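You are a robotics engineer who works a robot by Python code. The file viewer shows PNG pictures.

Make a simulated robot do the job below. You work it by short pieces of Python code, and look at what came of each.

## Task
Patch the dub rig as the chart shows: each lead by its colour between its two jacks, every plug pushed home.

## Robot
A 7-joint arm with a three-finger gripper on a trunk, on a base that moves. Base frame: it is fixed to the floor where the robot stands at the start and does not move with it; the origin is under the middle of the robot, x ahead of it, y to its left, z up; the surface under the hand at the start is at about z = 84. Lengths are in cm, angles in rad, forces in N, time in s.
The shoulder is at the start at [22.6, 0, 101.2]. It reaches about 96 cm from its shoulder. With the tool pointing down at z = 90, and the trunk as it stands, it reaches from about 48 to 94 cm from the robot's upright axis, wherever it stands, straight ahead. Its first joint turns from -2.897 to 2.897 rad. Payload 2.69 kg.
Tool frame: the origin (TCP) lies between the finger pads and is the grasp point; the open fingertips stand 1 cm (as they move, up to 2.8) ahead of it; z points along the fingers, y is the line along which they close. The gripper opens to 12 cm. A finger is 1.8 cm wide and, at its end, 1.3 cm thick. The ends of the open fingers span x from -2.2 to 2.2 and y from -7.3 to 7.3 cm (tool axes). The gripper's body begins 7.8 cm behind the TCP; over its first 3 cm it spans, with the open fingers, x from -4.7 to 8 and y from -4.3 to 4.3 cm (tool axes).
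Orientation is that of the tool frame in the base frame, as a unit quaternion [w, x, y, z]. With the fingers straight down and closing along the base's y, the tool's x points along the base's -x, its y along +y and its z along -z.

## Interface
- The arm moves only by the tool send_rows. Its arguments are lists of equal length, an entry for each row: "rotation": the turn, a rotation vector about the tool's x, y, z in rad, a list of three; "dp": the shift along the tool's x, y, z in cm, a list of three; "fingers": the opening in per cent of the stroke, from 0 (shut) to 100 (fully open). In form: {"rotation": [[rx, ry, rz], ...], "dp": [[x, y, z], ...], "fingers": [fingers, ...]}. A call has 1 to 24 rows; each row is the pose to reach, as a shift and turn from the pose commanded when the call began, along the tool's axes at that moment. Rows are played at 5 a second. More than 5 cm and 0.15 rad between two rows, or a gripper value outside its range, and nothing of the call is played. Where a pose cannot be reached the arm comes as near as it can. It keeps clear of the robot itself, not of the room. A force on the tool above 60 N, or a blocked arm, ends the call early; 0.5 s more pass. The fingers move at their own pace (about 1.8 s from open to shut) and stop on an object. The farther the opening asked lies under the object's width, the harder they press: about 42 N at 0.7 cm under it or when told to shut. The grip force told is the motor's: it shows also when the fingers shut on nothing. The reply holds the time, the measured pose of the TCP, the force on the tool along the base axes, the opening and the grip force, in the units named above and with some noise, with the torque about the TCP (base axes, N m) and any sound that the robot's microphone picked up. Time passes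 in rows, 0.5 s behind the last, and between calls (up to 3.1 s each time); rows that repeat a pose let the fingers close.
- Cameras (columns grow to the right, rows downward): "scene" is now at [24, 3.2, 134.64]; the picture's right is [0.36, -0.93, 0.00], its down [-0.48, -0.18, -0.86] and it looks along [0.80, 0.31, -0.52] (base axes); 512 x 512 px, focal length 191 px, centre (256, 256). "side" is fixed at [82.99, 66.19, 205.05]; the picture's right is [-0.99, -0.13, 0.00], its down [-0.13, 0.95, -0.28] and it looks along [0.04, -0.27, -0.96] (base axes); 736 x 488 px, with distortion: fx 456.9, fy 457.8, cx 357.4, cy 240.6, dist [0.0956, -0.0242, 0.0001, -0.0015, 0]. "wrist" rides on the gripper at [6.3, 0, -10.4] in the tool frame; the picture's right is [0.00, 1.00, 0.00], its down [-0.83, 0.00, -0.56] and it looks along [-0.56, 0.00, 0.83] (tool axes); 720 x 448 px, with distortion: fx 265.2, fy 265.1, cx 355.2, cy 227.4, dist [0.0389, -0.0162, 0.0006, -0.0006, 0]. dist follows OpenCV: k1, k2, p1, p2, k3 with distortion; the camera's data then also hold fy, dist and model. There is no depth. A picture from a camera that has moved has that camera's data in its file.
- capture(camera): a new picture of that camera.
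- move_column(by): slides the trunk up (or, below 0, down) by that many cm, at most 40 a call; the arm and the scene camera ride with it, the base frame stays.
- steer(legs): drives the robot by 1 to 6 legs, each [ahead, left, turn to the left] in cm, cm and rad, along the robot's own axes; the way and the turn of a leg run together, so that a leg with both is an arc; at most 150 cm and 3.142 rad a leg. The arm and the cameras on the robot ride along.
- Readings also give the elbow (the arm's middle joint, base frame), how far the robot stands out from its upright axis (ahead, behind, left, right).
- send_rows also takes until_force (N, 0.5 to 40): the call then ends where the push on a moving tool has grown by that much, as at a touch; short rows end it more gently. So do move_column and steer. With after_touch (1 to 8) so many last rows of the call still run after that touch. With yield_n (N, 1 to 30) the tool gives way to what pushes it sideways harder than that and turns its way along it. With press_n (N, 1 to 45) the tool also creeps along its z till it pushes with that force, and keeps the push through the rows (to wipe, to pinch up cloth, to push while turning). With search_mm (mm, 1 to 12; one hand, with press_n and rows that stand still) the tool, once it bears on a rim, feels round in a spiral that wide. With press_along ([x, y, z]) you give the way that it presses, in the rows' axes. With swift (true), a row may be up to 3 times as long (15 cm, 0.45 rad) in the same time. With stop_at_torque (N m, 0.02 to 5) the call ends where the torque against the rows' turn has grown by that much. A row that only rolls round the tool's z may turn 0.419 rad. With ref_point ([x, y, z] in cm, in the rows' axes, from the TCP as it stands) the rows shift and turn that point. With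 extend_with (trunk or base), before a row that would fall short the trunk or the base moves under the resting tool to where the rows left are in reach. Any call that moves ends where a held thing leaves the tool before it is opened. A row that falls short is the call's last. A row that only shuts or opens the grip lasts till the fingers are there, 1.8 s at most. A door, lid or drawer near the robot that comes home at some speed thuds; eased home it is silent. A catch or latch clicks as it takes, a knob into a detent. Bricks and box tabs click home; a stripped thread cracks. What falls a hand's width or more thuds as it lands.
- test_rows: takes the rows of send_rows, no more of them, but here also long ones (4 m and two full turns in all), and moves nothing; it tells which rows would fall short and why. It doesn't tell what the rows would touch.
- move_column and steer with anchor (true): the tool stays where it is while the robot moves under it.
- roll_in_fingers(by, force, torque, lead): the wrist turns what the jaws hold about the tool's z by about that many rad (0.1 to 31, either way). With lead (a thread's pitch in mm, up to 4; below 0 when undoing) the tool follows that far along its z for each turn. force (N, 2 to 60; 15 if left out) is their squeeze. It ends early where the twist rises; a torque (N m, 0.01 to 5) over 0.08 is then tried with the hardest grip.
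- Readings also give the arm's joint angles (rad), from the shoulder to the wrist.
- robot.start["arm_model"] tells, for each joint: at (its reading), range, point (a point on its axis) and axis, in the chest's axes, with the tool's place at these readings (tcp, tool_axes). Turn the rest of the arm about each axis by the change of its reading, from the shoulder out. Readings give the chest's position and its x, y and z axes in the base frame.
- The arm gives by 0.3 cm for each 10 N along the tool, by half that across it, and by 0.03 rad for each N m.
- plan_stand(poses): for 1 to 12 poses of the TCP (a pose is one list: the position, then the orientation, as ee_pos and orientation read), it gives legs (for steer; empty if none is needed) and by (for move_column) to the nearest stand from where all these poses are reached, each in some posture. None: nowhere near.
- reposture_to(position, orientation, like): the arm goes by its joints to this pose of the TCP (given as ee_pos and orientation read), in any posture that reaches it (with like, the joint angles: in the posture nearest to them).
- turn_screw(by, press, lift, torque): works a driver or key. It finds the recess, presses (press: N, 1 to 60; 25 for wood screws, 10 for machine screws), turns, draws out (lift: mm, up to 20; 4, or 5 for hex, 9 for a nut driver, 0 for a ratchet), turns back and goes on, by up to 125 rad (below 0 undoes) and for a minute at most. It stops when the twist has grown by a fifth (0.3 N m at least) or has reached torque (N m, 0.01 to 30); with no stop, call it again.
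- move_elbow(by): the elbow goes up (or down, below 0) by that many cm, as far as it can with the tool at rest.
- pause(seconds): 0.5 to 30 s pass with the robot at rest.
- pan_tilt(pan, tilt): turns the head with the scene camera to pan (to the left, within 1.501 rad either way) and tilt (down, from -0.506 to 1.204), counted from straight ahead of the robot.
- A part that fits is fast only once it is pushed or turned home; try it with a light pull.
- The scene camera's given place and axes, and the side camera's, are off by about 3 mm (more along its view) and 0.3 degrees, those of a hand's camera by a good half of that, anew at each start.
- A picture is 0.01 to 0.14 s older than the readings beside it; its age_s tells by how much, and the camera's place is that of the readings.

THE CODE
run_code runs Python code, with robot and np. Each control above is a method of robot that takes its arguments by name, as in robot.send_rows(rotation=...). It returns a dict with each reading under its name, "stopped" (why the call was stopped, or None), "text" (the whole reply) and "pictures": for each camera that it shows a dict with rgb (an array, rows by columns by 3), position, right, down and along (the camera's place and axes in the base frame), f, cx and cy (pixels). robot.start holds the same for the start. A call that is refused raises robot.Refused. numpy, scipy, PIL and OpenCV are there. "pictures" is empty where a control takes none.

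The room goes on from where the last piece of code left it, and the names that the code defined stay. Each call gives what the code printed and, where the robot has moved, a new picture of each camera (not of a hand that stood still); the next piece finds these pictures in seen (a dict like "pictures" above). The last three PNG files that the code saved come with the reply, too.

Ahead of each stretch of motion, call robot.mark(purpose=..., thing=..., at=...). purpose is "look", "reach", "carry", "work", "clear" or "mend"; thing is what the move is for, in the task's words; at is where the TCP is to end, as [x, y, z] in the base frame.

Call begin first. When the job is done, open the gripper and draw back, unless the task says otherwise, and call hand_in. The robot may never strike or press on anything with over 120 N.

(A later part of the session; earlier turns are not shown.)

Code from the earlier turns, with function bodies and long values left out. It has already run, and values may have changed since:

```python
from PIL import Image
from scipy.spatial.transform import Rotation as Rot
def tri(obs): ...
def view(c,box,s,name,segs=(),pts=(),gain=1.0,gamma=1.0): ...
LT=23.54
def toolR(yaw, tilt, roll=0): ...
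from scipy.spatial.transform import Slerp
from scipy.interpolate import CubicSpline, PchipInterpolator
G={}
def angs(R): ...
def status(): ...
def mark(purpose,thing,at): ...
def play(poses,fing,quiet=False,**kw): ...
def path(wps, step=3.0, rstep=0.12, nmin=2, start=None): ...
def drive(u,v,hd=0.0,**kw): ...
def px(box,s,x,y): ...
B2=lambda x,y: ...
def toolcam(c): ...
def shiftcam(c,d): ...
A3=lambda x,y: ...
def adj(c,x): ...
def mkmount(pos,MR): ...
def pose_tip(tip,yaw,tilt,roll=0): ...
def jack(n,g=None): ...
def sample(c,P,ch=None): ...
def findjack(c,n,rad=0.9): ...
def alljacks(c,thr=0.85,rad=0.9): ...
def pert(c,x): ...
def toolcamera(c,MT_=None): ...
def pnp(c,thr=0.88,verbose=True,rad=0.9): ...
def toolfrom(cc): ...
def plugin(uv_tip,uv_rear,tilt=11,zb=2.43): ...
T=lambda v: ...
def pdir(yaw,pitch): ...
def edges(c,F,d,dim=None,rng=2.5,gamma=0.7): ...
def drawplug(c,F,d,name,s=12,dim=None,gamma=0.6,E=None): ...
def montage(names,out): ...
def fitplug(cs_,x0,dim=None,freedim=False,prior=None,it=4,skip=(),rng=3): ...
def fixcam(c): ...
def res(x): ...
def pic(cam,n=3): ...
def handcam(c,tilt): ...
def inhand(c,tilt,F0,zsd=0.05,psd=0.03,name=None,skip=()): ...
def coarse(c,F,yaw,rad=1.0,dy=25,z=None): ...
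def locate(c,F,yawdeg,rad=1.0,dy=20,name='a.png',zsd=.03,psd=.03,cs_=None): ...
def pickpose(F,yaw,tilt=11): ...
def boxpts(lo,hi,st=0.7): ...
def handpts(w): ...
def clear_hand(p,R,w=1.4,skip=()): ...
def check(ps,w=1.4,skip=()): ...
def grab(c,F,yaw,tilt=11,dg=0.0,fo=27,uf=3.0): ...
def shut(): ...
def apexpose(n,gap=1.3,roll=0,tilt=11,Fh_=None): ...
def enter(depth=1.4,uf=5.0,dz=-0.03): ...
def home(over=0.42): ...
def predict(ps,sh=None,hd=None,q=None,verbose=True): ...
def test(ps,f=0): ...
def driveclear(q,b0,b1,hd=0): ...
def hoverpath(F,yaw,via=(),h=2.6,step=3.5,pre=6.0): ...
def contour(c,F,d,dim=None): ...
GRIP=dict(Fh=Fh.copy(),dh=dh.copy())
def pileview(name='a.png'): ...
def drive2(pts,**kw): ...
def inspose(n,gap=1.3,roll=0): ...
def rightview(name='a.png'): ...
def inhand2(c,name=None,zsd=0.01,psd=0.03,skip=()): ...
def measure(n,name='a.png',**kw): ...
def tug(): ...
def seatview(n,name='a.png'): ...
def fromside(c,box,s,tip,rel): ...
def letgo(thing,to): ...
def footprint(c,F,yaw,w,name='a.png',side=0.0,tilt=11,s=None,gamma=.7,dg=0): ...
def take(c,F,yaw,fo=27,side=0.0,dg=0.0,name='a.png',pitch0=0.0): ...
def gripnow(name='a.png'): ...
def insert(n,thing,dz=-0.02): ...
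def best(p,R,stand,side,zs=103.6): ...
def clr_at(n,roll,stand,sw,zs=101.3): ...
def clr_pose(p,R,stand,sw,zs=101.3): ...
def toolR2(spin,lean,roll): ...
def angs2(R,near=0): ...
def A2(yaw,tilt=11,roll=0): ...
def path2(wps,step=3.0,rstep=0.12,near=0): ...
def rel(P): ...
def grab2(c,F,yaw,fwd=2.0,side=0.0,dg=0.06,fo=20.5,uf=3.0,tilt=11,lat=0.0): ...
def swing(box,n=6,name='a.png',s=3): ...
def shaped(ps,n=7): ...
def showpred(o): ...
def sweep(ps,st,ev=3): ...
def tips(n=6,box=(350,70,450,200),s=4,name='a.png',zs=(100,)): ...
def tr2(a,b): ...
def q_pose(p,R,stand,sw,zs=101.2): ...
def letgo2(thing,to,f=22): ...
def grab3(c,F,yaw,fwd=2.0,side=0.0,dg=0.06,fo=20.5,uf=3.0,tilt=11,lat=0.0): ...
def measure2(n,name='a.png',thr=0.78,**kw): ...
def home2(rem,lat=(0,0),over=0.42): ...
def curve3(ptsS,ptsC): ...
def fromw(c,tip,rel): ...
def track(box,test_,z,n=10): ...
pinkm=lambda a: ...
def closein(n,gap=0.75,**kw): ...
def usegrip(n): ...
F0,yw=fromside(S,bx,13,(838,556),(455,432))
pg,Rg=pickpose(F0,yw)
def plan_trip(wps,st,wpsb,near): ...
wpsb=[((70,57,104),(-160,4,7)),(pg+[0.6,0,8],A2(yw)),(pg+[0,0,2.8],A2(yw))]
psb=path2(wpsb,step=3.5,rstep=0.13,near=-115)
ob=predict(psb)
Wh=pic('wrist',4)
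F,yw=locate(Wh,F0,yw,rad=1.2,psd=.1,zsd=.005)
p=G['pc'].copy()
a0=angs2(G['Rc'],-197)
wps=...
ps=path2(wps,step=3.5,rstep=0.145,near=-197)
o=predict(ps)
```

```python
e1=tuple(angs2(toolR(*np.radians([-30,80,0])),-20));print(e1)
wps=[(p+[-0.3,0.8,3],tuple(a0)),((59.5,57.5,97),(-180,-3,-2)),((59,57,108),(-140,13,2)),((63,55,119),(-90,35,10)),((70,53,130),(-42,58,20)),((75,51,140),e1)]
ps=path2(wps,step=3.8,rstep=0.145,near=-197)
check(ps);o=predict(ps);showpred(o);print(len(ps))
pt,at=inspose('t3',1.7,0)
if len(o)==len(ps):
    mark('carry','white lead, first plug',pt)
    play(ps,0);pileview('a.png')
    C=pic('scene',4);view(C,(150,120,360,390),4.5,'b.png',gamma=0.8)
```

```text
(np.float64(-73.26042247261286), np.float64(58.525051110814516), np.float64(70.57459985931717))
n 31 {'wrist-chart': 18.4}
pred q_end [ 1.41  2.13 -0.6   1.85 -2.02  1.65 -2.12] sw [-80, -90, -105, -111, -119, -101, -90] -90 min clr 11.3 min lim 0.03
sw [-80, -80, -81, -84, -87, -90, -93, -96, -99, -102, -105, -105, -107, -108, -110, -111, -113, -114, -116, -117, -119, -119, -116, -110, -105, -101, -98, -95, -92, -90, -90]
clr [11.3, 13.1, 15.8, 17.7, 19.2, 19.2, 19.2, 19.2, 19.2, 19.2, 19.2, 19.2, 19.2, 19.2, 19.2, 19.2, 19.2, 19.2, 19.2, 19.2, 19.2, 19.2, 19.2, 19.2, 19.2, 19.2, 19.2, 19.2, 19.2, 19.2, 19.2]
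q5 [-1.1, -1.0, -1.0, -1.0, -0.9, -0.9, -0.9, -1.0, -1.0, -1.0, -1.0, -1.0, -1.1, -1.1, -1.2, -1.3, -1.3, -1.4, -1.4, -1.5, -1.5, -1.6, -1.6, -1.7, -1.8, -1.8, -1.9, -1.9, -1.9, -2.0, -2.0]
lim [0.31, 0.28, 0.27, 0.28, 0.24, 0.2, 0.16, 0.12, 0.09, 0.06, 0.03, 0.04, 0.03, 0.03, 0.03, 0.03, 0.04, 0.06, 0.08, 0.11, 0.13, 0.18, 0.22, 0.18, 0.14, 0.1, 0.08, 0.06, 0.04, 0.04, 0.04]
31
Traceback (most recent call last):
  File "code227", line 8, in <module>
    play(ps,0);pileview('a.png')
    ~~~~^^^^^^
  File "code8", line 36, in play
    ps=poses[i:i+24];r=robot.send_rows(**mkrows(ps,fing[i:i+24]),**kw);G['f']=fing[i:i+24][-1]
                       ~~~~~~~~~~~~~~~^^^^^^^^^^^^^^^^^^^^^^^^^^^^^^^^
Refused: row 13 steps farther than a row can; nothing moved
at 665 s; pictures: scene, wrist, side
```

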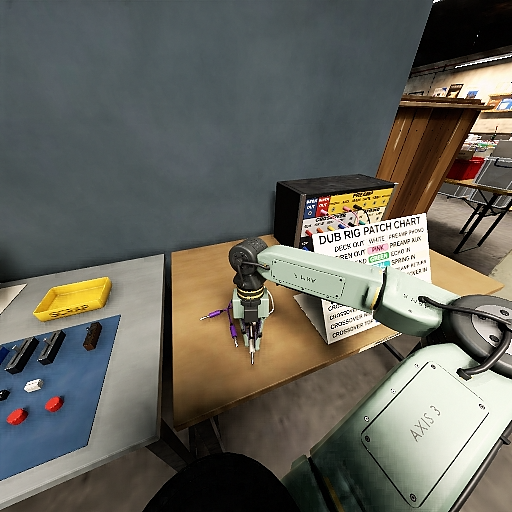

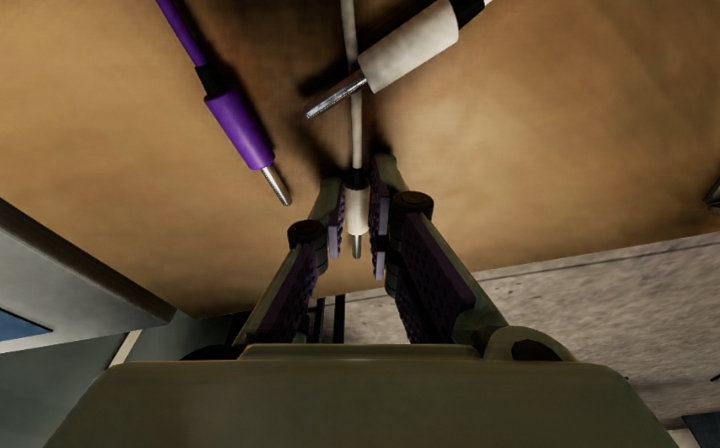

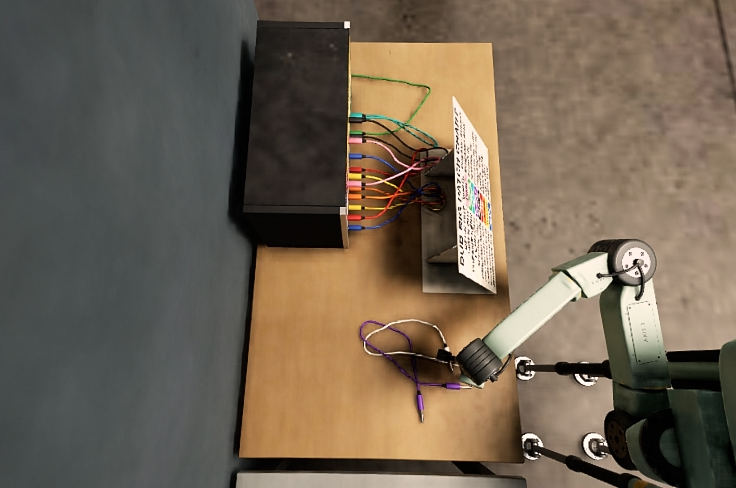

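```python
def path3(wps,step=3.5,rstep=0.135):
    P=np.array([G['pc']]+[np.array(p,float) for p,R in wps]);Rs=Rot.from_matrix([G['Rc']]+[R for p,R in wps]);Q=Rs.as_quat()
    for i in range(1,len(Q)):
        if Q[i]@Q[i-1]<0: Q[i]*=-1
    d=np.maximum(np.linalg.norm(np.diff(P,axis=0),axis=1)/step,(Rs[:-1].inv()*Rs[1:]).magnitude()/rstep)+1e-6
    s=np.r_[0,np.cumsum(d)];f=PchipInterpolator(s,np.c_[P,Q]);ss=np.linspace(0,s[-1],400);Y=f(ss);RY=Rot.from_quat(Y[:,3:])
    c=np.r_[0,np.cumsum(np.maximum(np.linalg.norm(np.diff(Y[:,:3],axis=0),axis=1)/step,(RY[:-1].inv()*RY[1:]).magnitude()/rstep)+1e-9)]
    n=max(2,int(np.ceil(c[-1]+1.5)));v=np.minimum(1,np.minimum(np.arange(1,n+1),np.arange(n,0,-1))/2.4);k=np.cumsum(v)/v.sum()*c[-1]
    Z=f(np.interp(k,c,ss));return [(z[:3],Rot.from_quat(z[3:]).as_matrix()) for z in Z]
T1=lambda *a:toolR(*np.radians(a));T2=lambda *a:toolR2(*np.radians(a))
wps=[(p+[-0.3,0.8,3],G['Rc']),((59.5,57.5,97),T2(-178,-3,-2)),((59,57,108),T2(-140,13,2)),((63,55,119),T2(-95,33,8)),((70,53,130),T1(-45,48,-14)),((75,51,140),T1(-30,76,0))]
ps=path3(wps,3.8,0.14);print(len(ps));check(ps);o=predict(ps);showpred(o)
print(np.round([(Rot.from_matrix(a[1]).inv()*Rot.from_matrix(b[1])).magnitude() for a,b in zip(ps[:-1],ps[1:])],2))
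```

```text
28
n 28 {'wrist-chart': 18.4}
pred q_end [ 1.36  2.13 -0.59  1.79 -1.98  1.72 -2.16] sw [-80, -87, -99, -105, -111, -96, -93] -93 min clr 11.3 min lim 0.02
sw [-80, -80, -81, -84, -87, -90, -93, -96, -99, -102, -104, -105, -105, -107, -108, -110, -111, -110, -105, -101, -96, -92, -92, -92, -93, -93, -93, -93]
clr [11.3, 13.0, 15.5, 17.2, 18.6, 19.2, 19.2, 19.2, 19.2, 19.2, 19.2, 19.2, 19.2, 19.2, 19.2, 19.2, 19.2, 19.2, 19.2, 19.2, 19.2, 19.2, 19.2, 19.2, 19.2, 19.2, 19.2, 19.2]
q5 [-1.1, -1.0, -1.0, -1.0, -1.0, -1.0, -1.0, -1.0, -1.0, -1.0, -1.0, -1.0, -1.1, -1.1, -1.1, -1.2, -1.2, -1.3, -1.3, -1.4, -1.4, -1.5, -1.6, -1.7, -1.8, -1.9, -2.0, -2.0]
lim [0.31, 0.28, 0.28, 0.28, 0.24, 0.2, 0.16, 0.13, 0.09, 0.05, 0.03, 0.02, 0.03, 0.03, 0.03, 0.04, 0.03, 0.02, 0.03, 0.03, 0.03, 0.04, 0.03, 0.02, 0.03, 0.03, 0.03, 0.03]
[0.02 0.13 0.14 0.14 0.14 0.14 0.14 0.14 0.14 0.14 0.14 0.14 0.14 0.14 0.14 0.14 0.14 0.14 0.14 0.14 0.14 0.14 0.14 0.14 0.14 0.11 0.06]
at 665 s; pictures: none, as the robot has not moved
```

```python
ps=path3(wps[:-1],3.8,0.142);print(len(ps))
mark('carry','white lead, first plug',pt)
play(ps,0);pileview('a.png')
C=pic('scene',4);view(C,(150,120,360,390),4.5,'b.png',gamma=0.8)
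```

```text
24
t=669.3 stop=None p=[ 66.65  53.74 125.28] ang=[-60.64  30.67 -29.48] err=[-3.35  0.74 -4.72] w=1.46 gf=42.0 F=[0.05 0.4  0.6 ] M=[-0.01 -0.03 -0.01]
   q=[ 1.39  1.99 -0.5   1.92 -1.41  2.01 -1.26] sw=-107 E=[ 39.07  36.15 118.44] W=[ 52.11  59.32 142.98] sh=[ 31.95  67.08 101.09] hd=-0.005 clr=19.2
    {'out of reach, approached as far as the arm can': "row 21 (row 21: the arm would meet the robot's body; short by 1.6 cm and 0.105 rad)", "joints allow a turn about the tool's z of": [0.0, -1.745]}
at 669 s; pictures: scene, wrist, side, a.png, b.png
```

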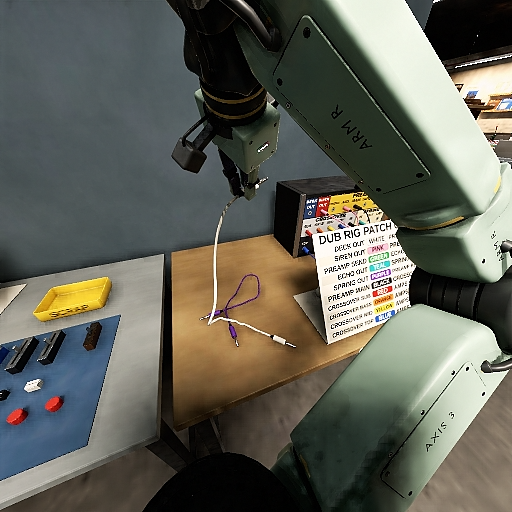

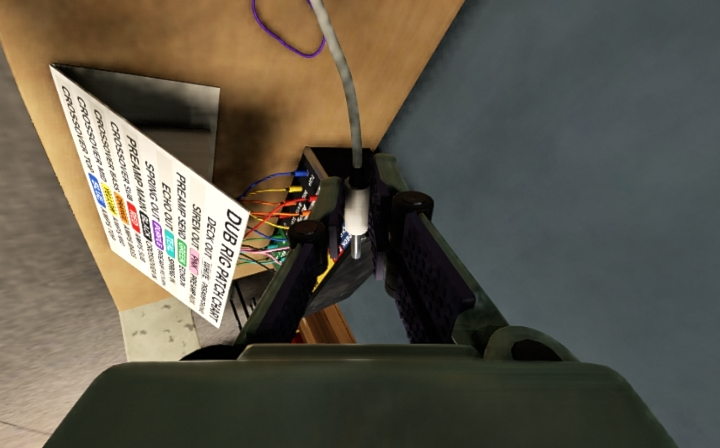

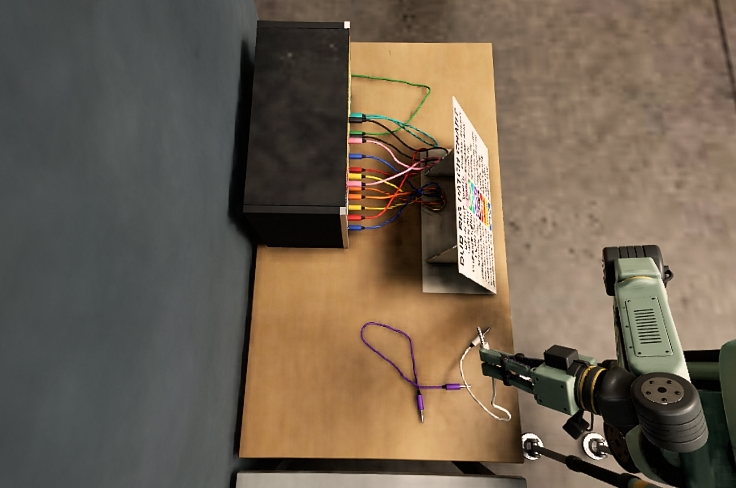

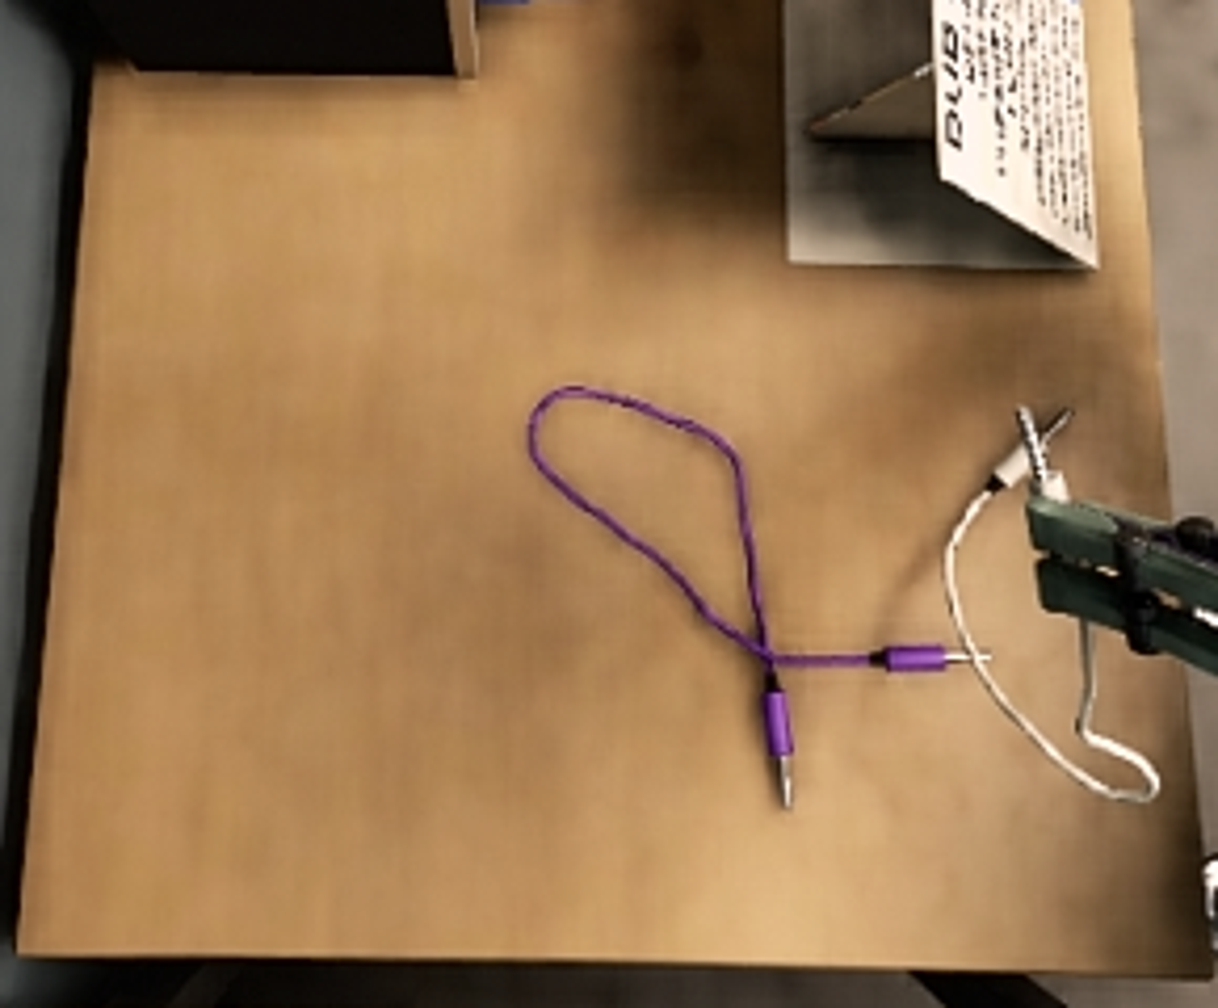

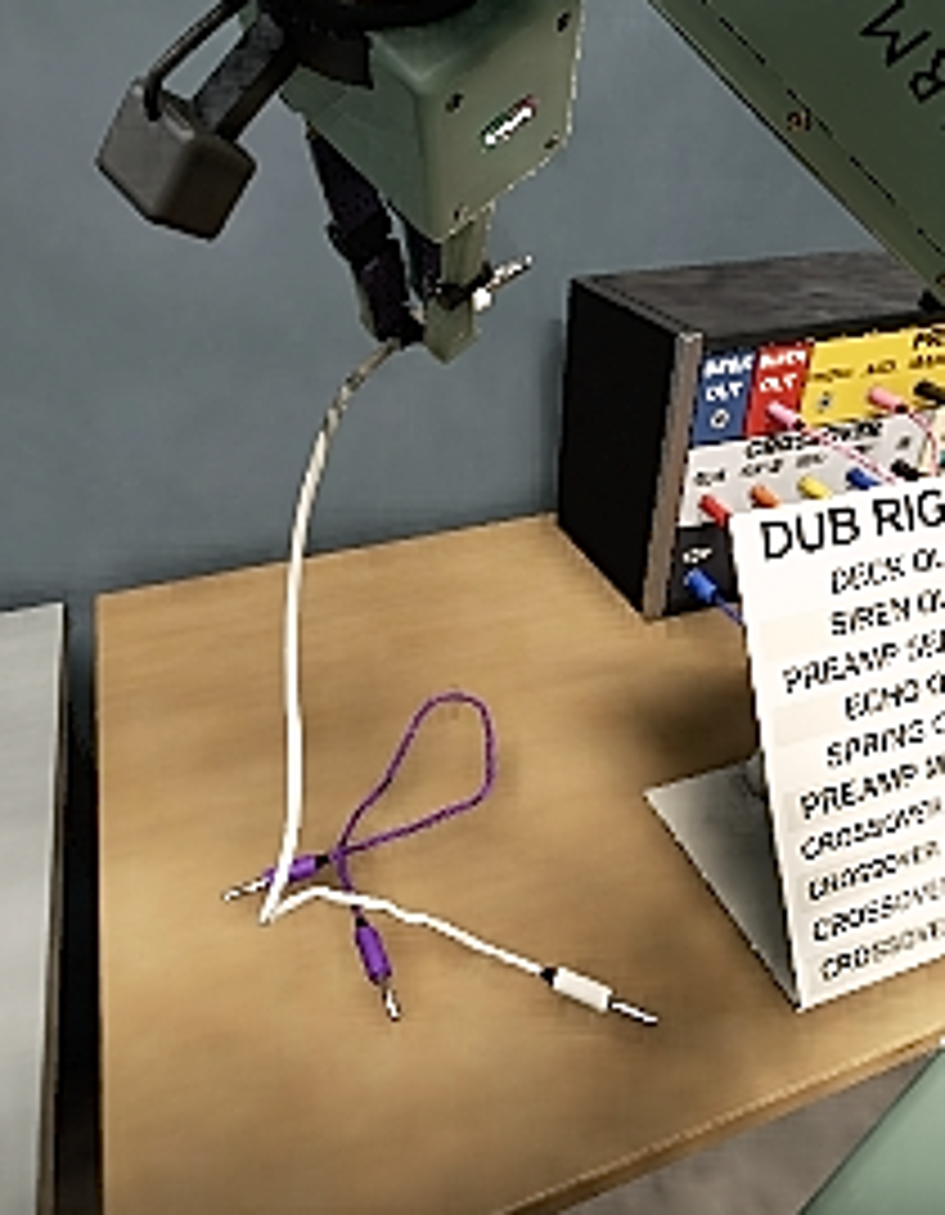

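```python
G['pc'],G['Rc']=G['p'].copy(),G['R'].copy()
wps=[((72,52,131),T1(-50,45,-20)),((73.5,50,140),T1(-35,72,-5)),((72,50,148),T1(-28,90,0)),((71.3,50.5,157),T1(-23,103,0)),((71.3,51,163.4),T1(-20,111,0))]
ps=path3(wps,2.6,0.12);ps=shaped(ps,5);print(len(ps));o=predict(ps);showpred(o);test(ps[:24],0)
```

```text
23
pred q_end [ 1.12  2.14 -0.34  1.49 -2.43  1.35 -2.55] sw [-104, -98, -95, -96, -99, -107, -117, -126] -128 min clr 19.2 min lim 0.02
sw [-104, -102, -101, -98, -95, -95, -95, -96, -96, -96, -96, -98, -99, -101, -104, -107, -108, -113, -117, -122, -125, -126, -128]
clr [19.2, 19.2, 19.2, 19.2, 19.2, 19.2, 19.2, 19.2, 19.2, 19.2, 19.2, 19.2, 19.2, 19.2, 19.2, 19.2, 19.2, 19.2, 19.2, 19.2, 19.2, 19.2, 19.2]
q5 [-1.4, -1.4, -1.4, -1.5, -1.5, -1.6, -1.7, -1.8, -1.9, -1.9, -2.0, -2.0, -2.1, -2.1, -2.2, -2.2, -2.2, -2.3, -2.3, -2.4, -2.4, -2.4, -2.4]
lim [0.04, 0.04, 0.04, 0.06, 0.05, 0.03, 0.02, 0.03, 0.02, 0.02, 0.02, 0.03, 0.04, 0.03, 0.04, 0.04, 0.02, 0.02, 0.02, 0.02, 0.02, 0.02, 0.02]
would fall short: row 2, 3, 4, 5, 6, 7, 8, 9, 10, 11, 12, 13, 14, 15, 16, 17, 18, 19, 20, 21, 22, 23 (row 2: the arm would meet the robot's body; short by 0.7 cm and 0.017 rad; another posture of the arm reaches the last pose; with extend_with the robot looks for a place from which the rows are in reach)
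at 669 s; pictures: scene, wrist, side
```

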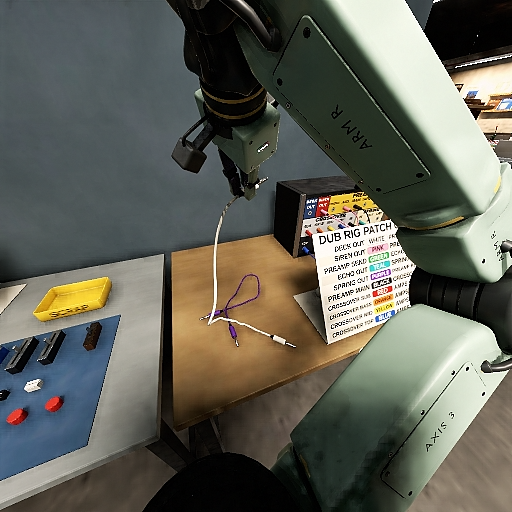

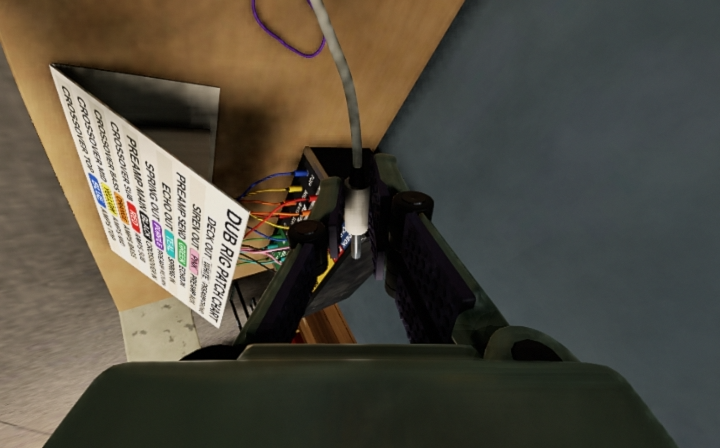

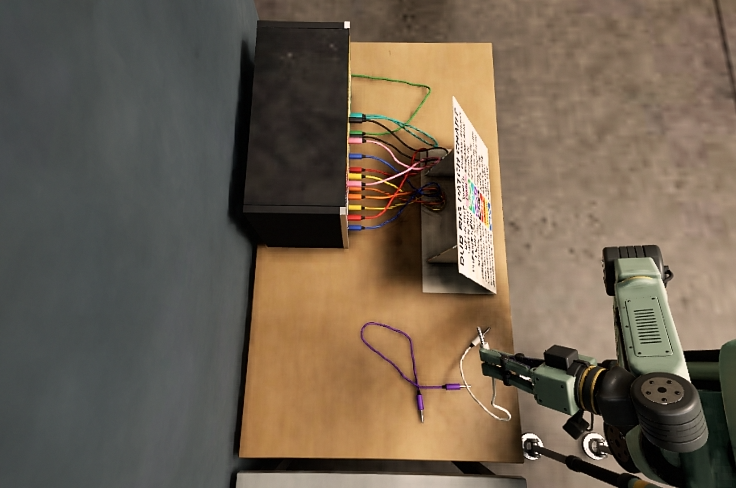

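```python
wps=[((72,51.5,127),T1(-54,36,-25)),((76,49,134),T1(-36,56,-12)),((76,48,142),T1(-22,78,-2)),((74.5,48,150),T1(-18,93,0)),((72.5,48,158),T1(-18,104,0)),((71.5,48.5,163.4),T1(-19,111,0))]
ps=path3(wps,2.8,0.125);ps=shaped(ps,5);print(len(ps));o=predict(ps);test(ps[:24],0)
print([np.round(p_-LT*R_[:,2]) for p_,R_ in ps[::3]])
```

```text
23
pred q_end [ 1.24  2.14 -0.37  1.47 -2.32  1.23 -2.52] sw [-105, -104, -99, -99, -107, -113, -116, -125] -126 min clr 19.2 min lim 0.02
every row is in reach
[array([ 52.,  59., 143.]), array([ 55.,  59., 144.]), array([ 59.,  58., 146.]), array([ 57.,  58., 147.]), array([ 54.,  56., 147.]), array([ 52.,  55., 150.]), array([ 51.,  55., 153.]), array([ 51.,  56., 155.])]
at 669 s; pictures: scene, wrist, side
```

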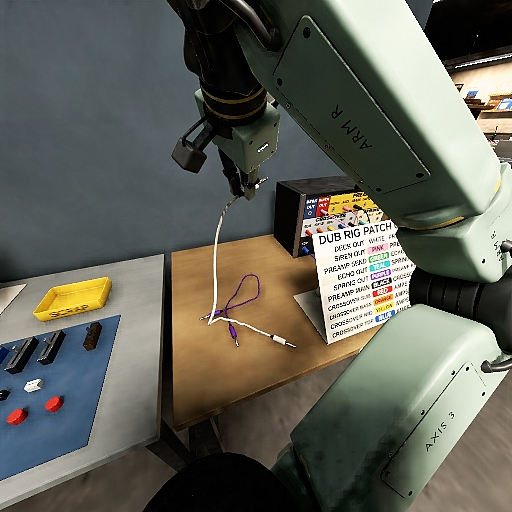

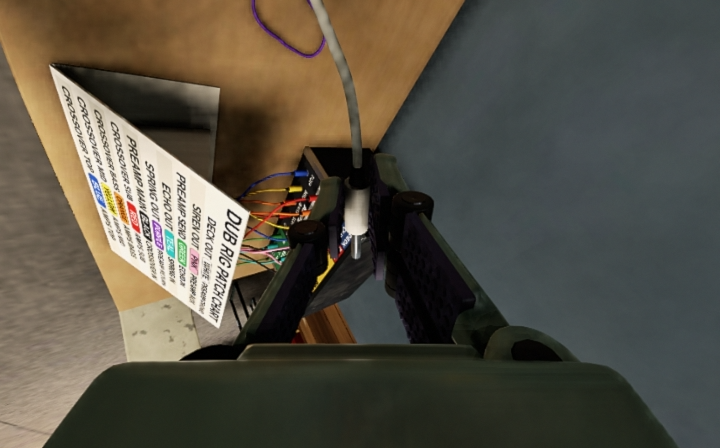

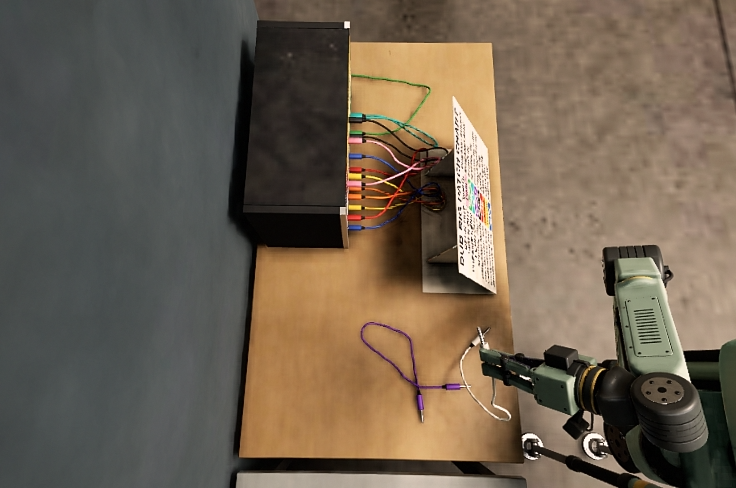

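```python
pa=path3(wps[:2]+[((74,48,140.5),T1(-22,76,-2))],3.2,0.135)
sl=Slerp([0,1],Rot.from_matrix([T1(-22,76,-2),T1(-18,92,0)]))
k=24-(len(pa)-1);pb=[(np.array([74,48,140.5])+np.array([-1.0,0,9.0])*t,sl(t).as_matrix()) for t in np.arange(1,k+1)/k]
ps=pa[:-1]+pb;print(len(pa),k);test(ps,0)
```

```text
10 15
every row is in reach
at 669 s; pictures: scene, wrist, side
```

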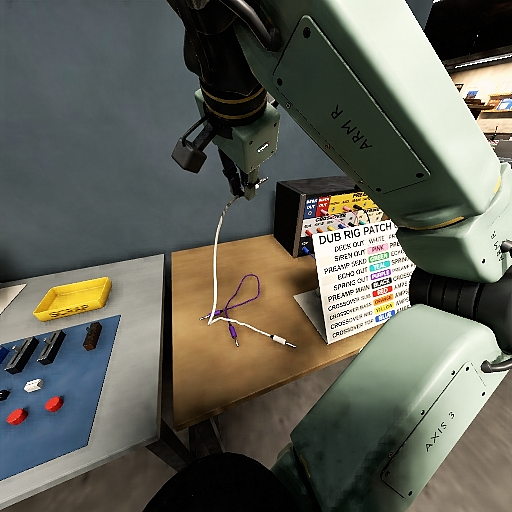

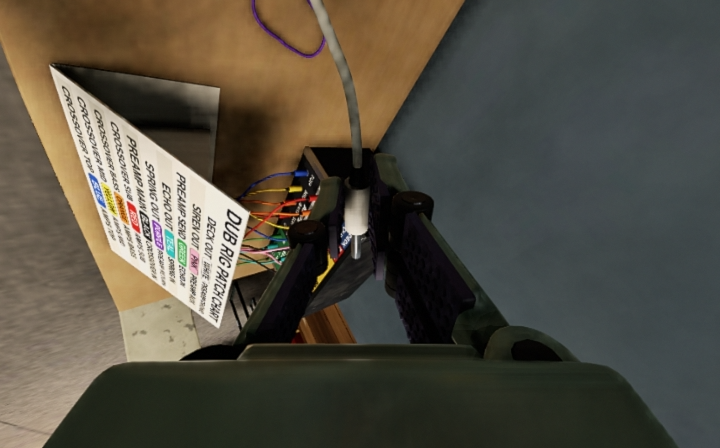

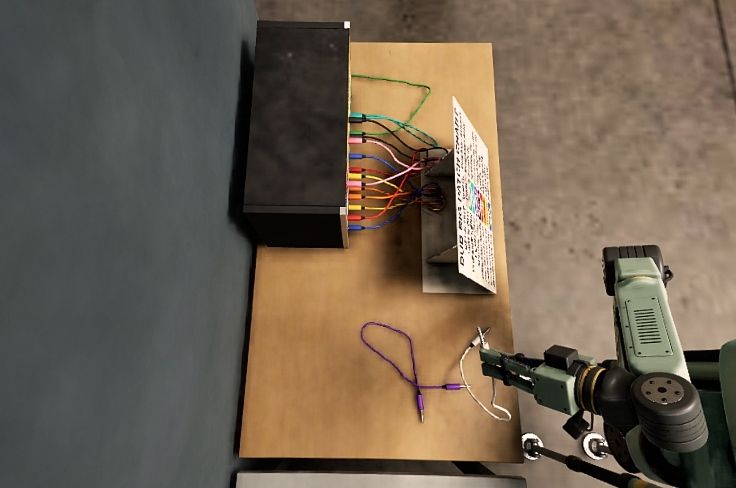

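```python
status()
assert len(ps)==24 and np.linalg.norm(G['p']-np.array([66.65,53.74,125.28]))<1.0
play(ps,0)
if np.linalg.norm(G['p']-G['pc'])>0.6: G['pc'],G['Rc']=G['p'].copy(),G['R'].copy()
ps2=path3([((72.2,48,157),T1(-18,103,0)),((71.5,48.5,163.4),T1(-19,111,0))],2.6,0.12)
play(ps2,0)
ims=[]
for k in range(8):
    c=pic('side',1);ims.append(np.array(Image.fromarray(c['rgb']).crop((370,270,510,390)).resize((420,360),Image.BICUBIC)))
Image.fromarray(np.vstack([np.hstack(ims[:4]),np.hstack(ims[4:])])).save('a.png')
```

```text
t=669.3 stop=None p=[ 66.65  53.74 125.28] ang=[-60.64  30.67 -29.48] err=[0. 0. 0.] w=1.46 gf=42.0 F=[0.05 0.4  0.6 ] M=[-0.01 -0.03 -0.01]
   q=[ 1.39  1.99 -0.5   1.92 -1.41  2.01 -1.26] sw=-107 E=[ 39.07  36.15 118.44] W=[ 52.11  59.32 142.98] sh=[ 31.95  67.08 101.09] hd=-0.005 clr=19.2
    {'out of reach, approached as far as the arm can': "row 21 (row 21: the arm would meet the robot's body; short by 1.6 cm and 0.105 rad)", "joints allow a turn about the tool's z of": [0.0, -1.745]}
t=674.4 stop=None p=[ 72.89  48.01 149.47] ang=[-18.43  91.78  -0.1 ] err=[-0.11  0.01 -0.03] w=1.46 gf=41.8 F=[-0.13  0.62 -0.3 ] M=[0.   0.02 0.  ]
   q=[ 1.3   2.   -0.39  1.71 -2.12  1.51 -2.46] sw=-125 E=[ 41.36  37.1  118.97] W=[ 50.6   55.34 148.81] sh=[ 31.95  67.09 101.08] hd=-0.005 clr=19.2
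    {"joints allow a turn about the tool's z of": [5.934, -0.175]}
t=676.4 stop=None p=[ 71.55  48.51 163.5 ] ang=[-19.3  111.     0.08] err=[0.05 0.01 0.1 ] w=1.46 gf=41.3 F=[-0.43 -0.25  0.1 ] M=[ 0.    0.03 -0.02]
   q=[ 1.19  2.13 -0.35  1.46 -2.37  1.27 -2.56] sw=-130 E=[ 43.78  40.76 122.93] W=[ 50.76  55.74 155.1 ] sh=[ 31.95  67.09 101.13] hd=-0.005 clr=19.3
    {"joints allow a turn about the tool's z of": [5.934, 0.0]}
at 678 s; pictures: scene, wrist, side, a.png
```

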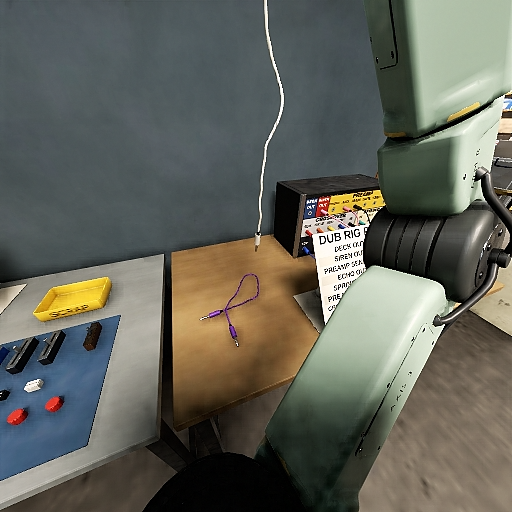

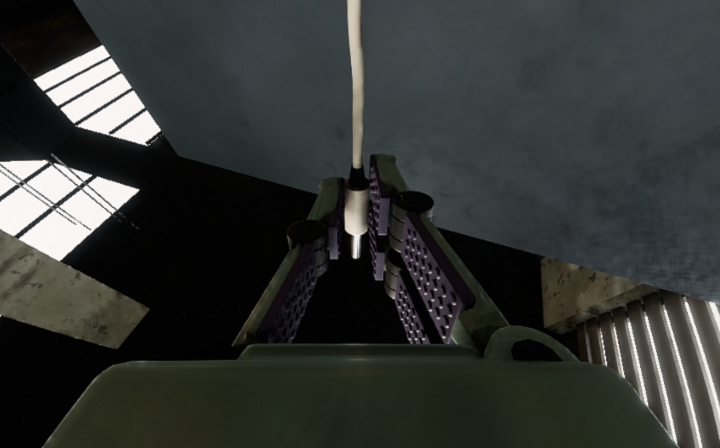

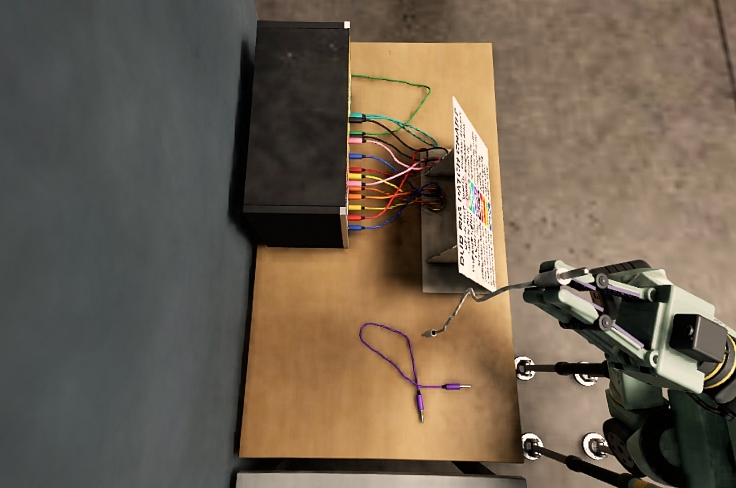

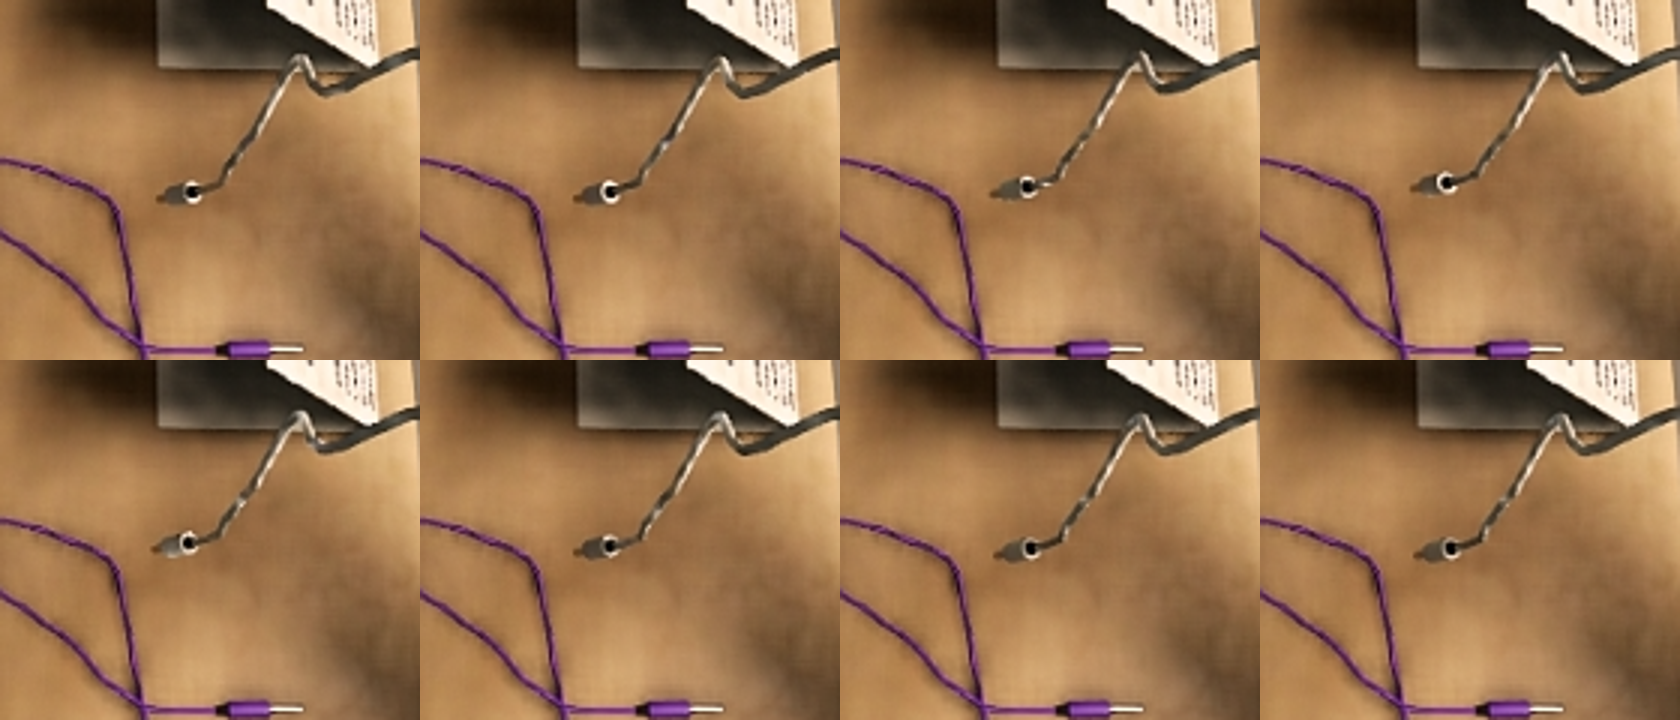

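```python
S=pic('side',1);C=pic('scene',1)
tip,e_=tri([(S,422.0,335.5),(C,256,252)]);print(tip,e_)
assert 73<tip[0]<80 and tip[2]>100
driveclear(G['q'],G['base'],(10.5,-16))
drive(10.5,-16,0)
ims=[]
for k in range(4):
    c=pic('side',1);ims.append(np.array(Image.fromarray(c['rgb']).crop((340,0,520,240)).resize((450,600),Image.BICUBIC)))
Image.fromarray(np.hstack(ims)).save('a.png')
```

```text
[ 76.4   47.86 103.92] [0.02, 0.02]
drive clearance arm/hand [18.42 40.65]
t=685.6 stop=None p=[ 72.76 -34.89 163.4 ] ang=[-19.05 110.99   0.05] err=[0. 0. 0.] w=1.46 gf=41.9 F=[-0.01 -0.1  -0.2 ] M=[ 0.01 -0.01 -0.02]
   q=[ 1.08  2.09 -0.29  1.47 -2.45  1.33 -2.63] sw=-138 E=[ 47.89 -42.12 121.96] W=[ 51.95 -27.85 154.95] sh=[ 33.07 -16.57 101.08] hd=0.000 clr=18.4
at 687 s; pictures: scene, wrist, side, a.png
```

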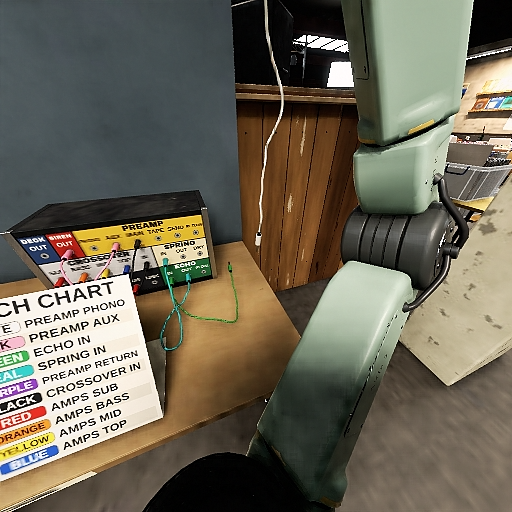

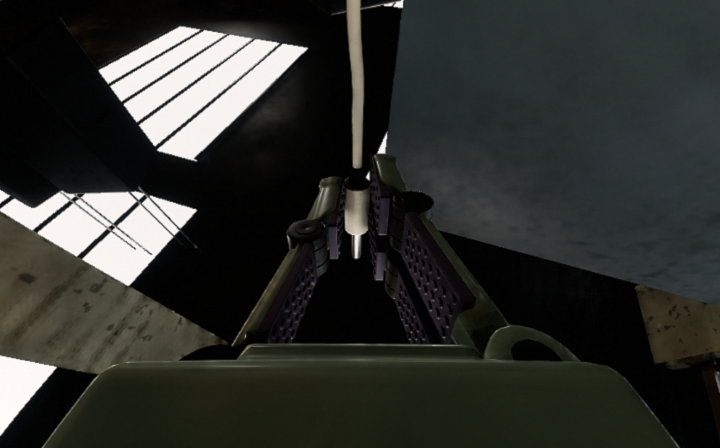

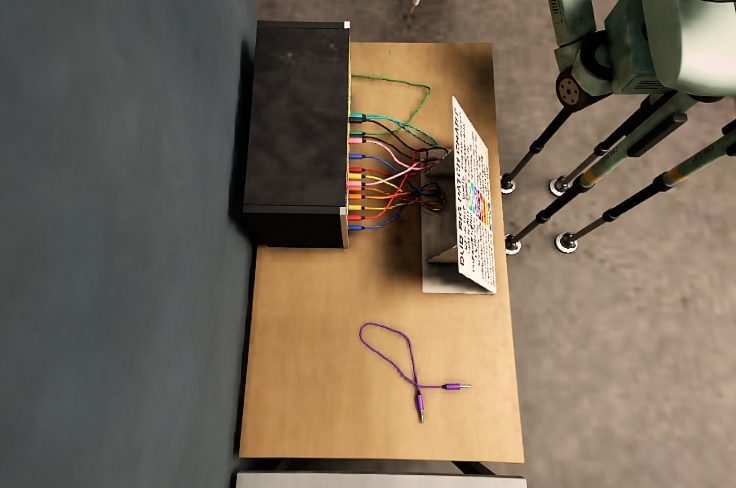

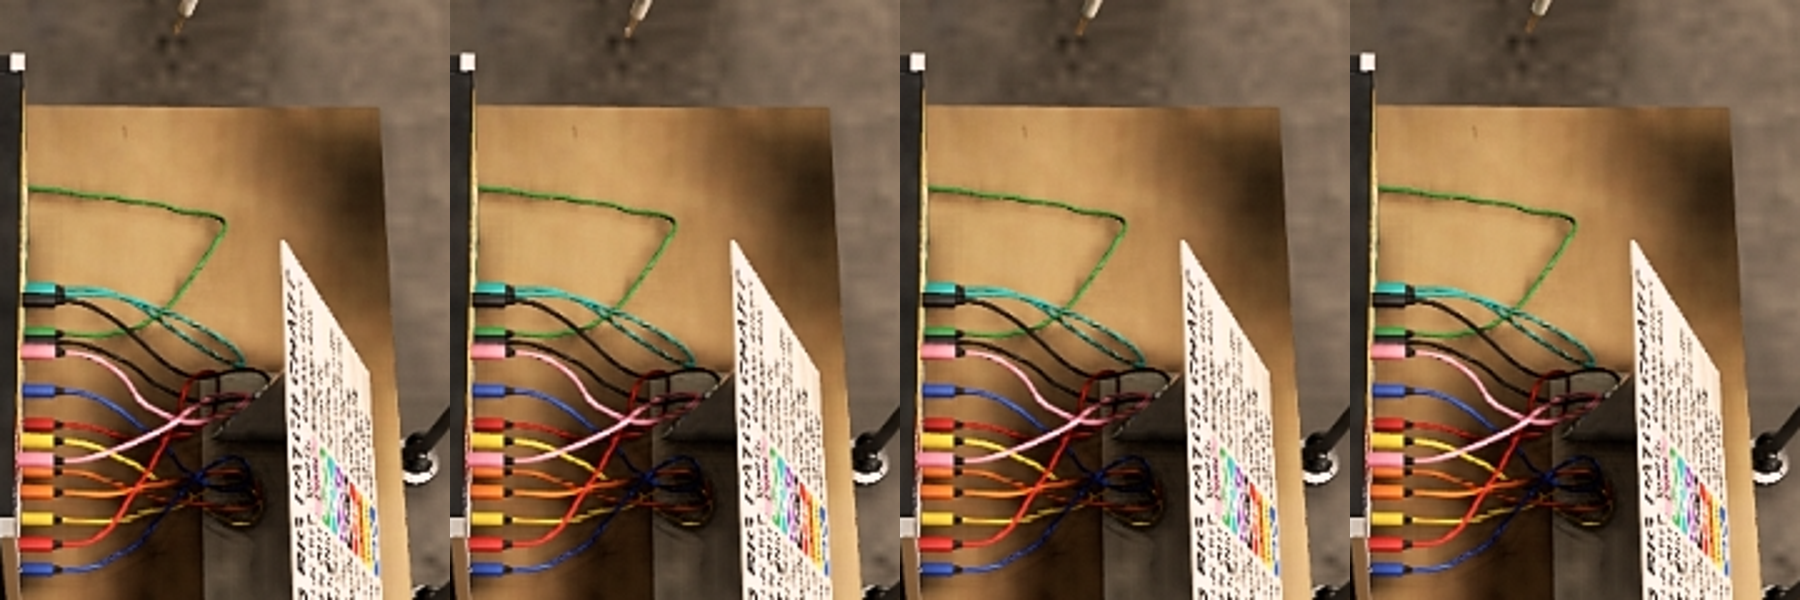

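```python
ps=shaped(path([((62,-35.3,152),(-27,98,0)),((61.5,-35.3,145),(-26,90,0)),((66,-33,139.5),(-20,80,0)),((74.5,-26.5,132.5),(-9,67,0)),((80,-16,126),(2,53,0))],step=3.4,rstep=0.13))
print(len(ps));o=predict(ps);ps=ps[-24:];test(ps,0)
for roll in (-6,-3,0,3):
    pt,at=inspose('t3',0,roll);R=toolR(*np.radians(at));h=clear_hand(pt+[3,0,0],R,1.4);h2=clear_hand(pt+[3,0,0],R,2.7)
    print(roll,np.round(pt,1),at,{k:round(float(v),1) for k,v in h.items() if v<4},{k:round(float(v),1) for k,v in h2.items() if v<4},[clr_at('t3',roll,(*G['base'],G['hd']),sw) for sw in (-85,-100)])
```

```text
25
pred q_end [ 0.82  1.83 -0.56  1.88 -1.84  1.96 -2.27] sw [-138, -140, -149, -141, -128, -120, -119] -119 min clr 17.0 min lim 0.02
every row is in reach
-6 [ 87.4   7.6 107.2] (0, 12.130338948239116, -6) {'rig': 0.3, 't4': 2.9, 't2': 2.8} {'rig': 0.3, 't4': 2.3, 't2': 2.2} [(10.6, 7.0, 0.16), (8.2, 4.7, 0.15)]
-3 [ 87.4   7.7 107.2] (0, 12.130338948239116, -3) {'rig': 0.3, 't4': 2.9, 't2': 2.9} {'rig': 0.3, 't4': 2.3, 't2': 2.2} [(9.4, 6.3, 0.16), (7.0, 3.9, 0.11)]
0 [ 87.4   7.8 107.2] (0, 12.130338948239116, 0) {'rig': 0.3, 't4': 2.9, 't2': 2.9} {'rig': 0.3, 't4': 2.3, 't2': 2.2} [(8.3, 5.6, 0.16), (5.8, 3.0, 0.07)]
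3 [ 87.4   7.9 107.2] (0, 12.130338948239116, 3) {'rig': 0.3, 't4': 2.9, 't2': 2.9} {'rig': 0.3, 't4': 2.3, 't2': 2.2} [(7.2, 4.8, 0.16), (4.6, 2.2, 0.03)]
at 687 s; pictures: scene, wrist, side
```

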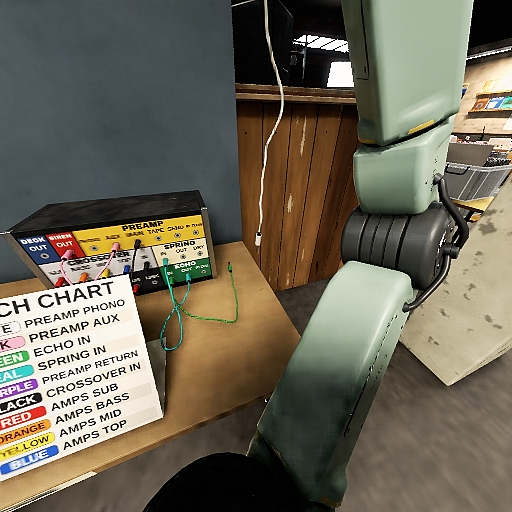

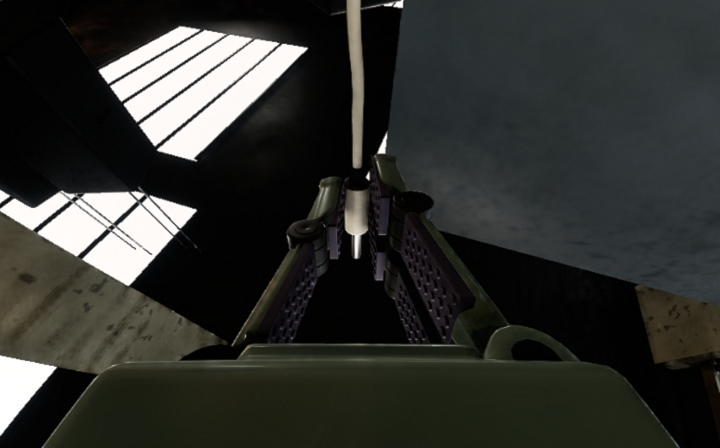

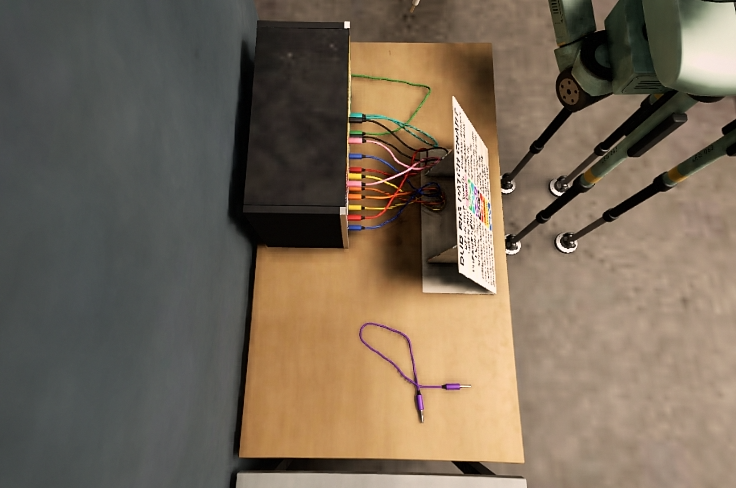

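```python
play(ps,0)
S=pic('side',4);view(S,(345,20,505,200),5.5,'a.png',gamma=0.8)
```

```text
t=692.0 stop=None p=[ 79.97 -16.1  125.97] ang=[ 2.21 53.04 -0.11] err=[-0.03 -0.1  -0.03] w=1.46 gf=41.8 F=[ 0.2  -0.02 -0.3 ] M=[-0.04 -0.01  0.02]
   q=[ 1.07  1.98 -0.68  1.88 -1.63  1.68 -2.23] sw=-99 E=[ 50.45 -43.41 117.97] W=[ 61.13 -16.85 140.09] sh=[ 33.08 -16.57 101.03] hd=0.000 clr=18.4
    {"joints allow a turn about the tool's z of": [5.236, -0.698]}
at 692 s; pictures: scene, wrist, side, a.png
```

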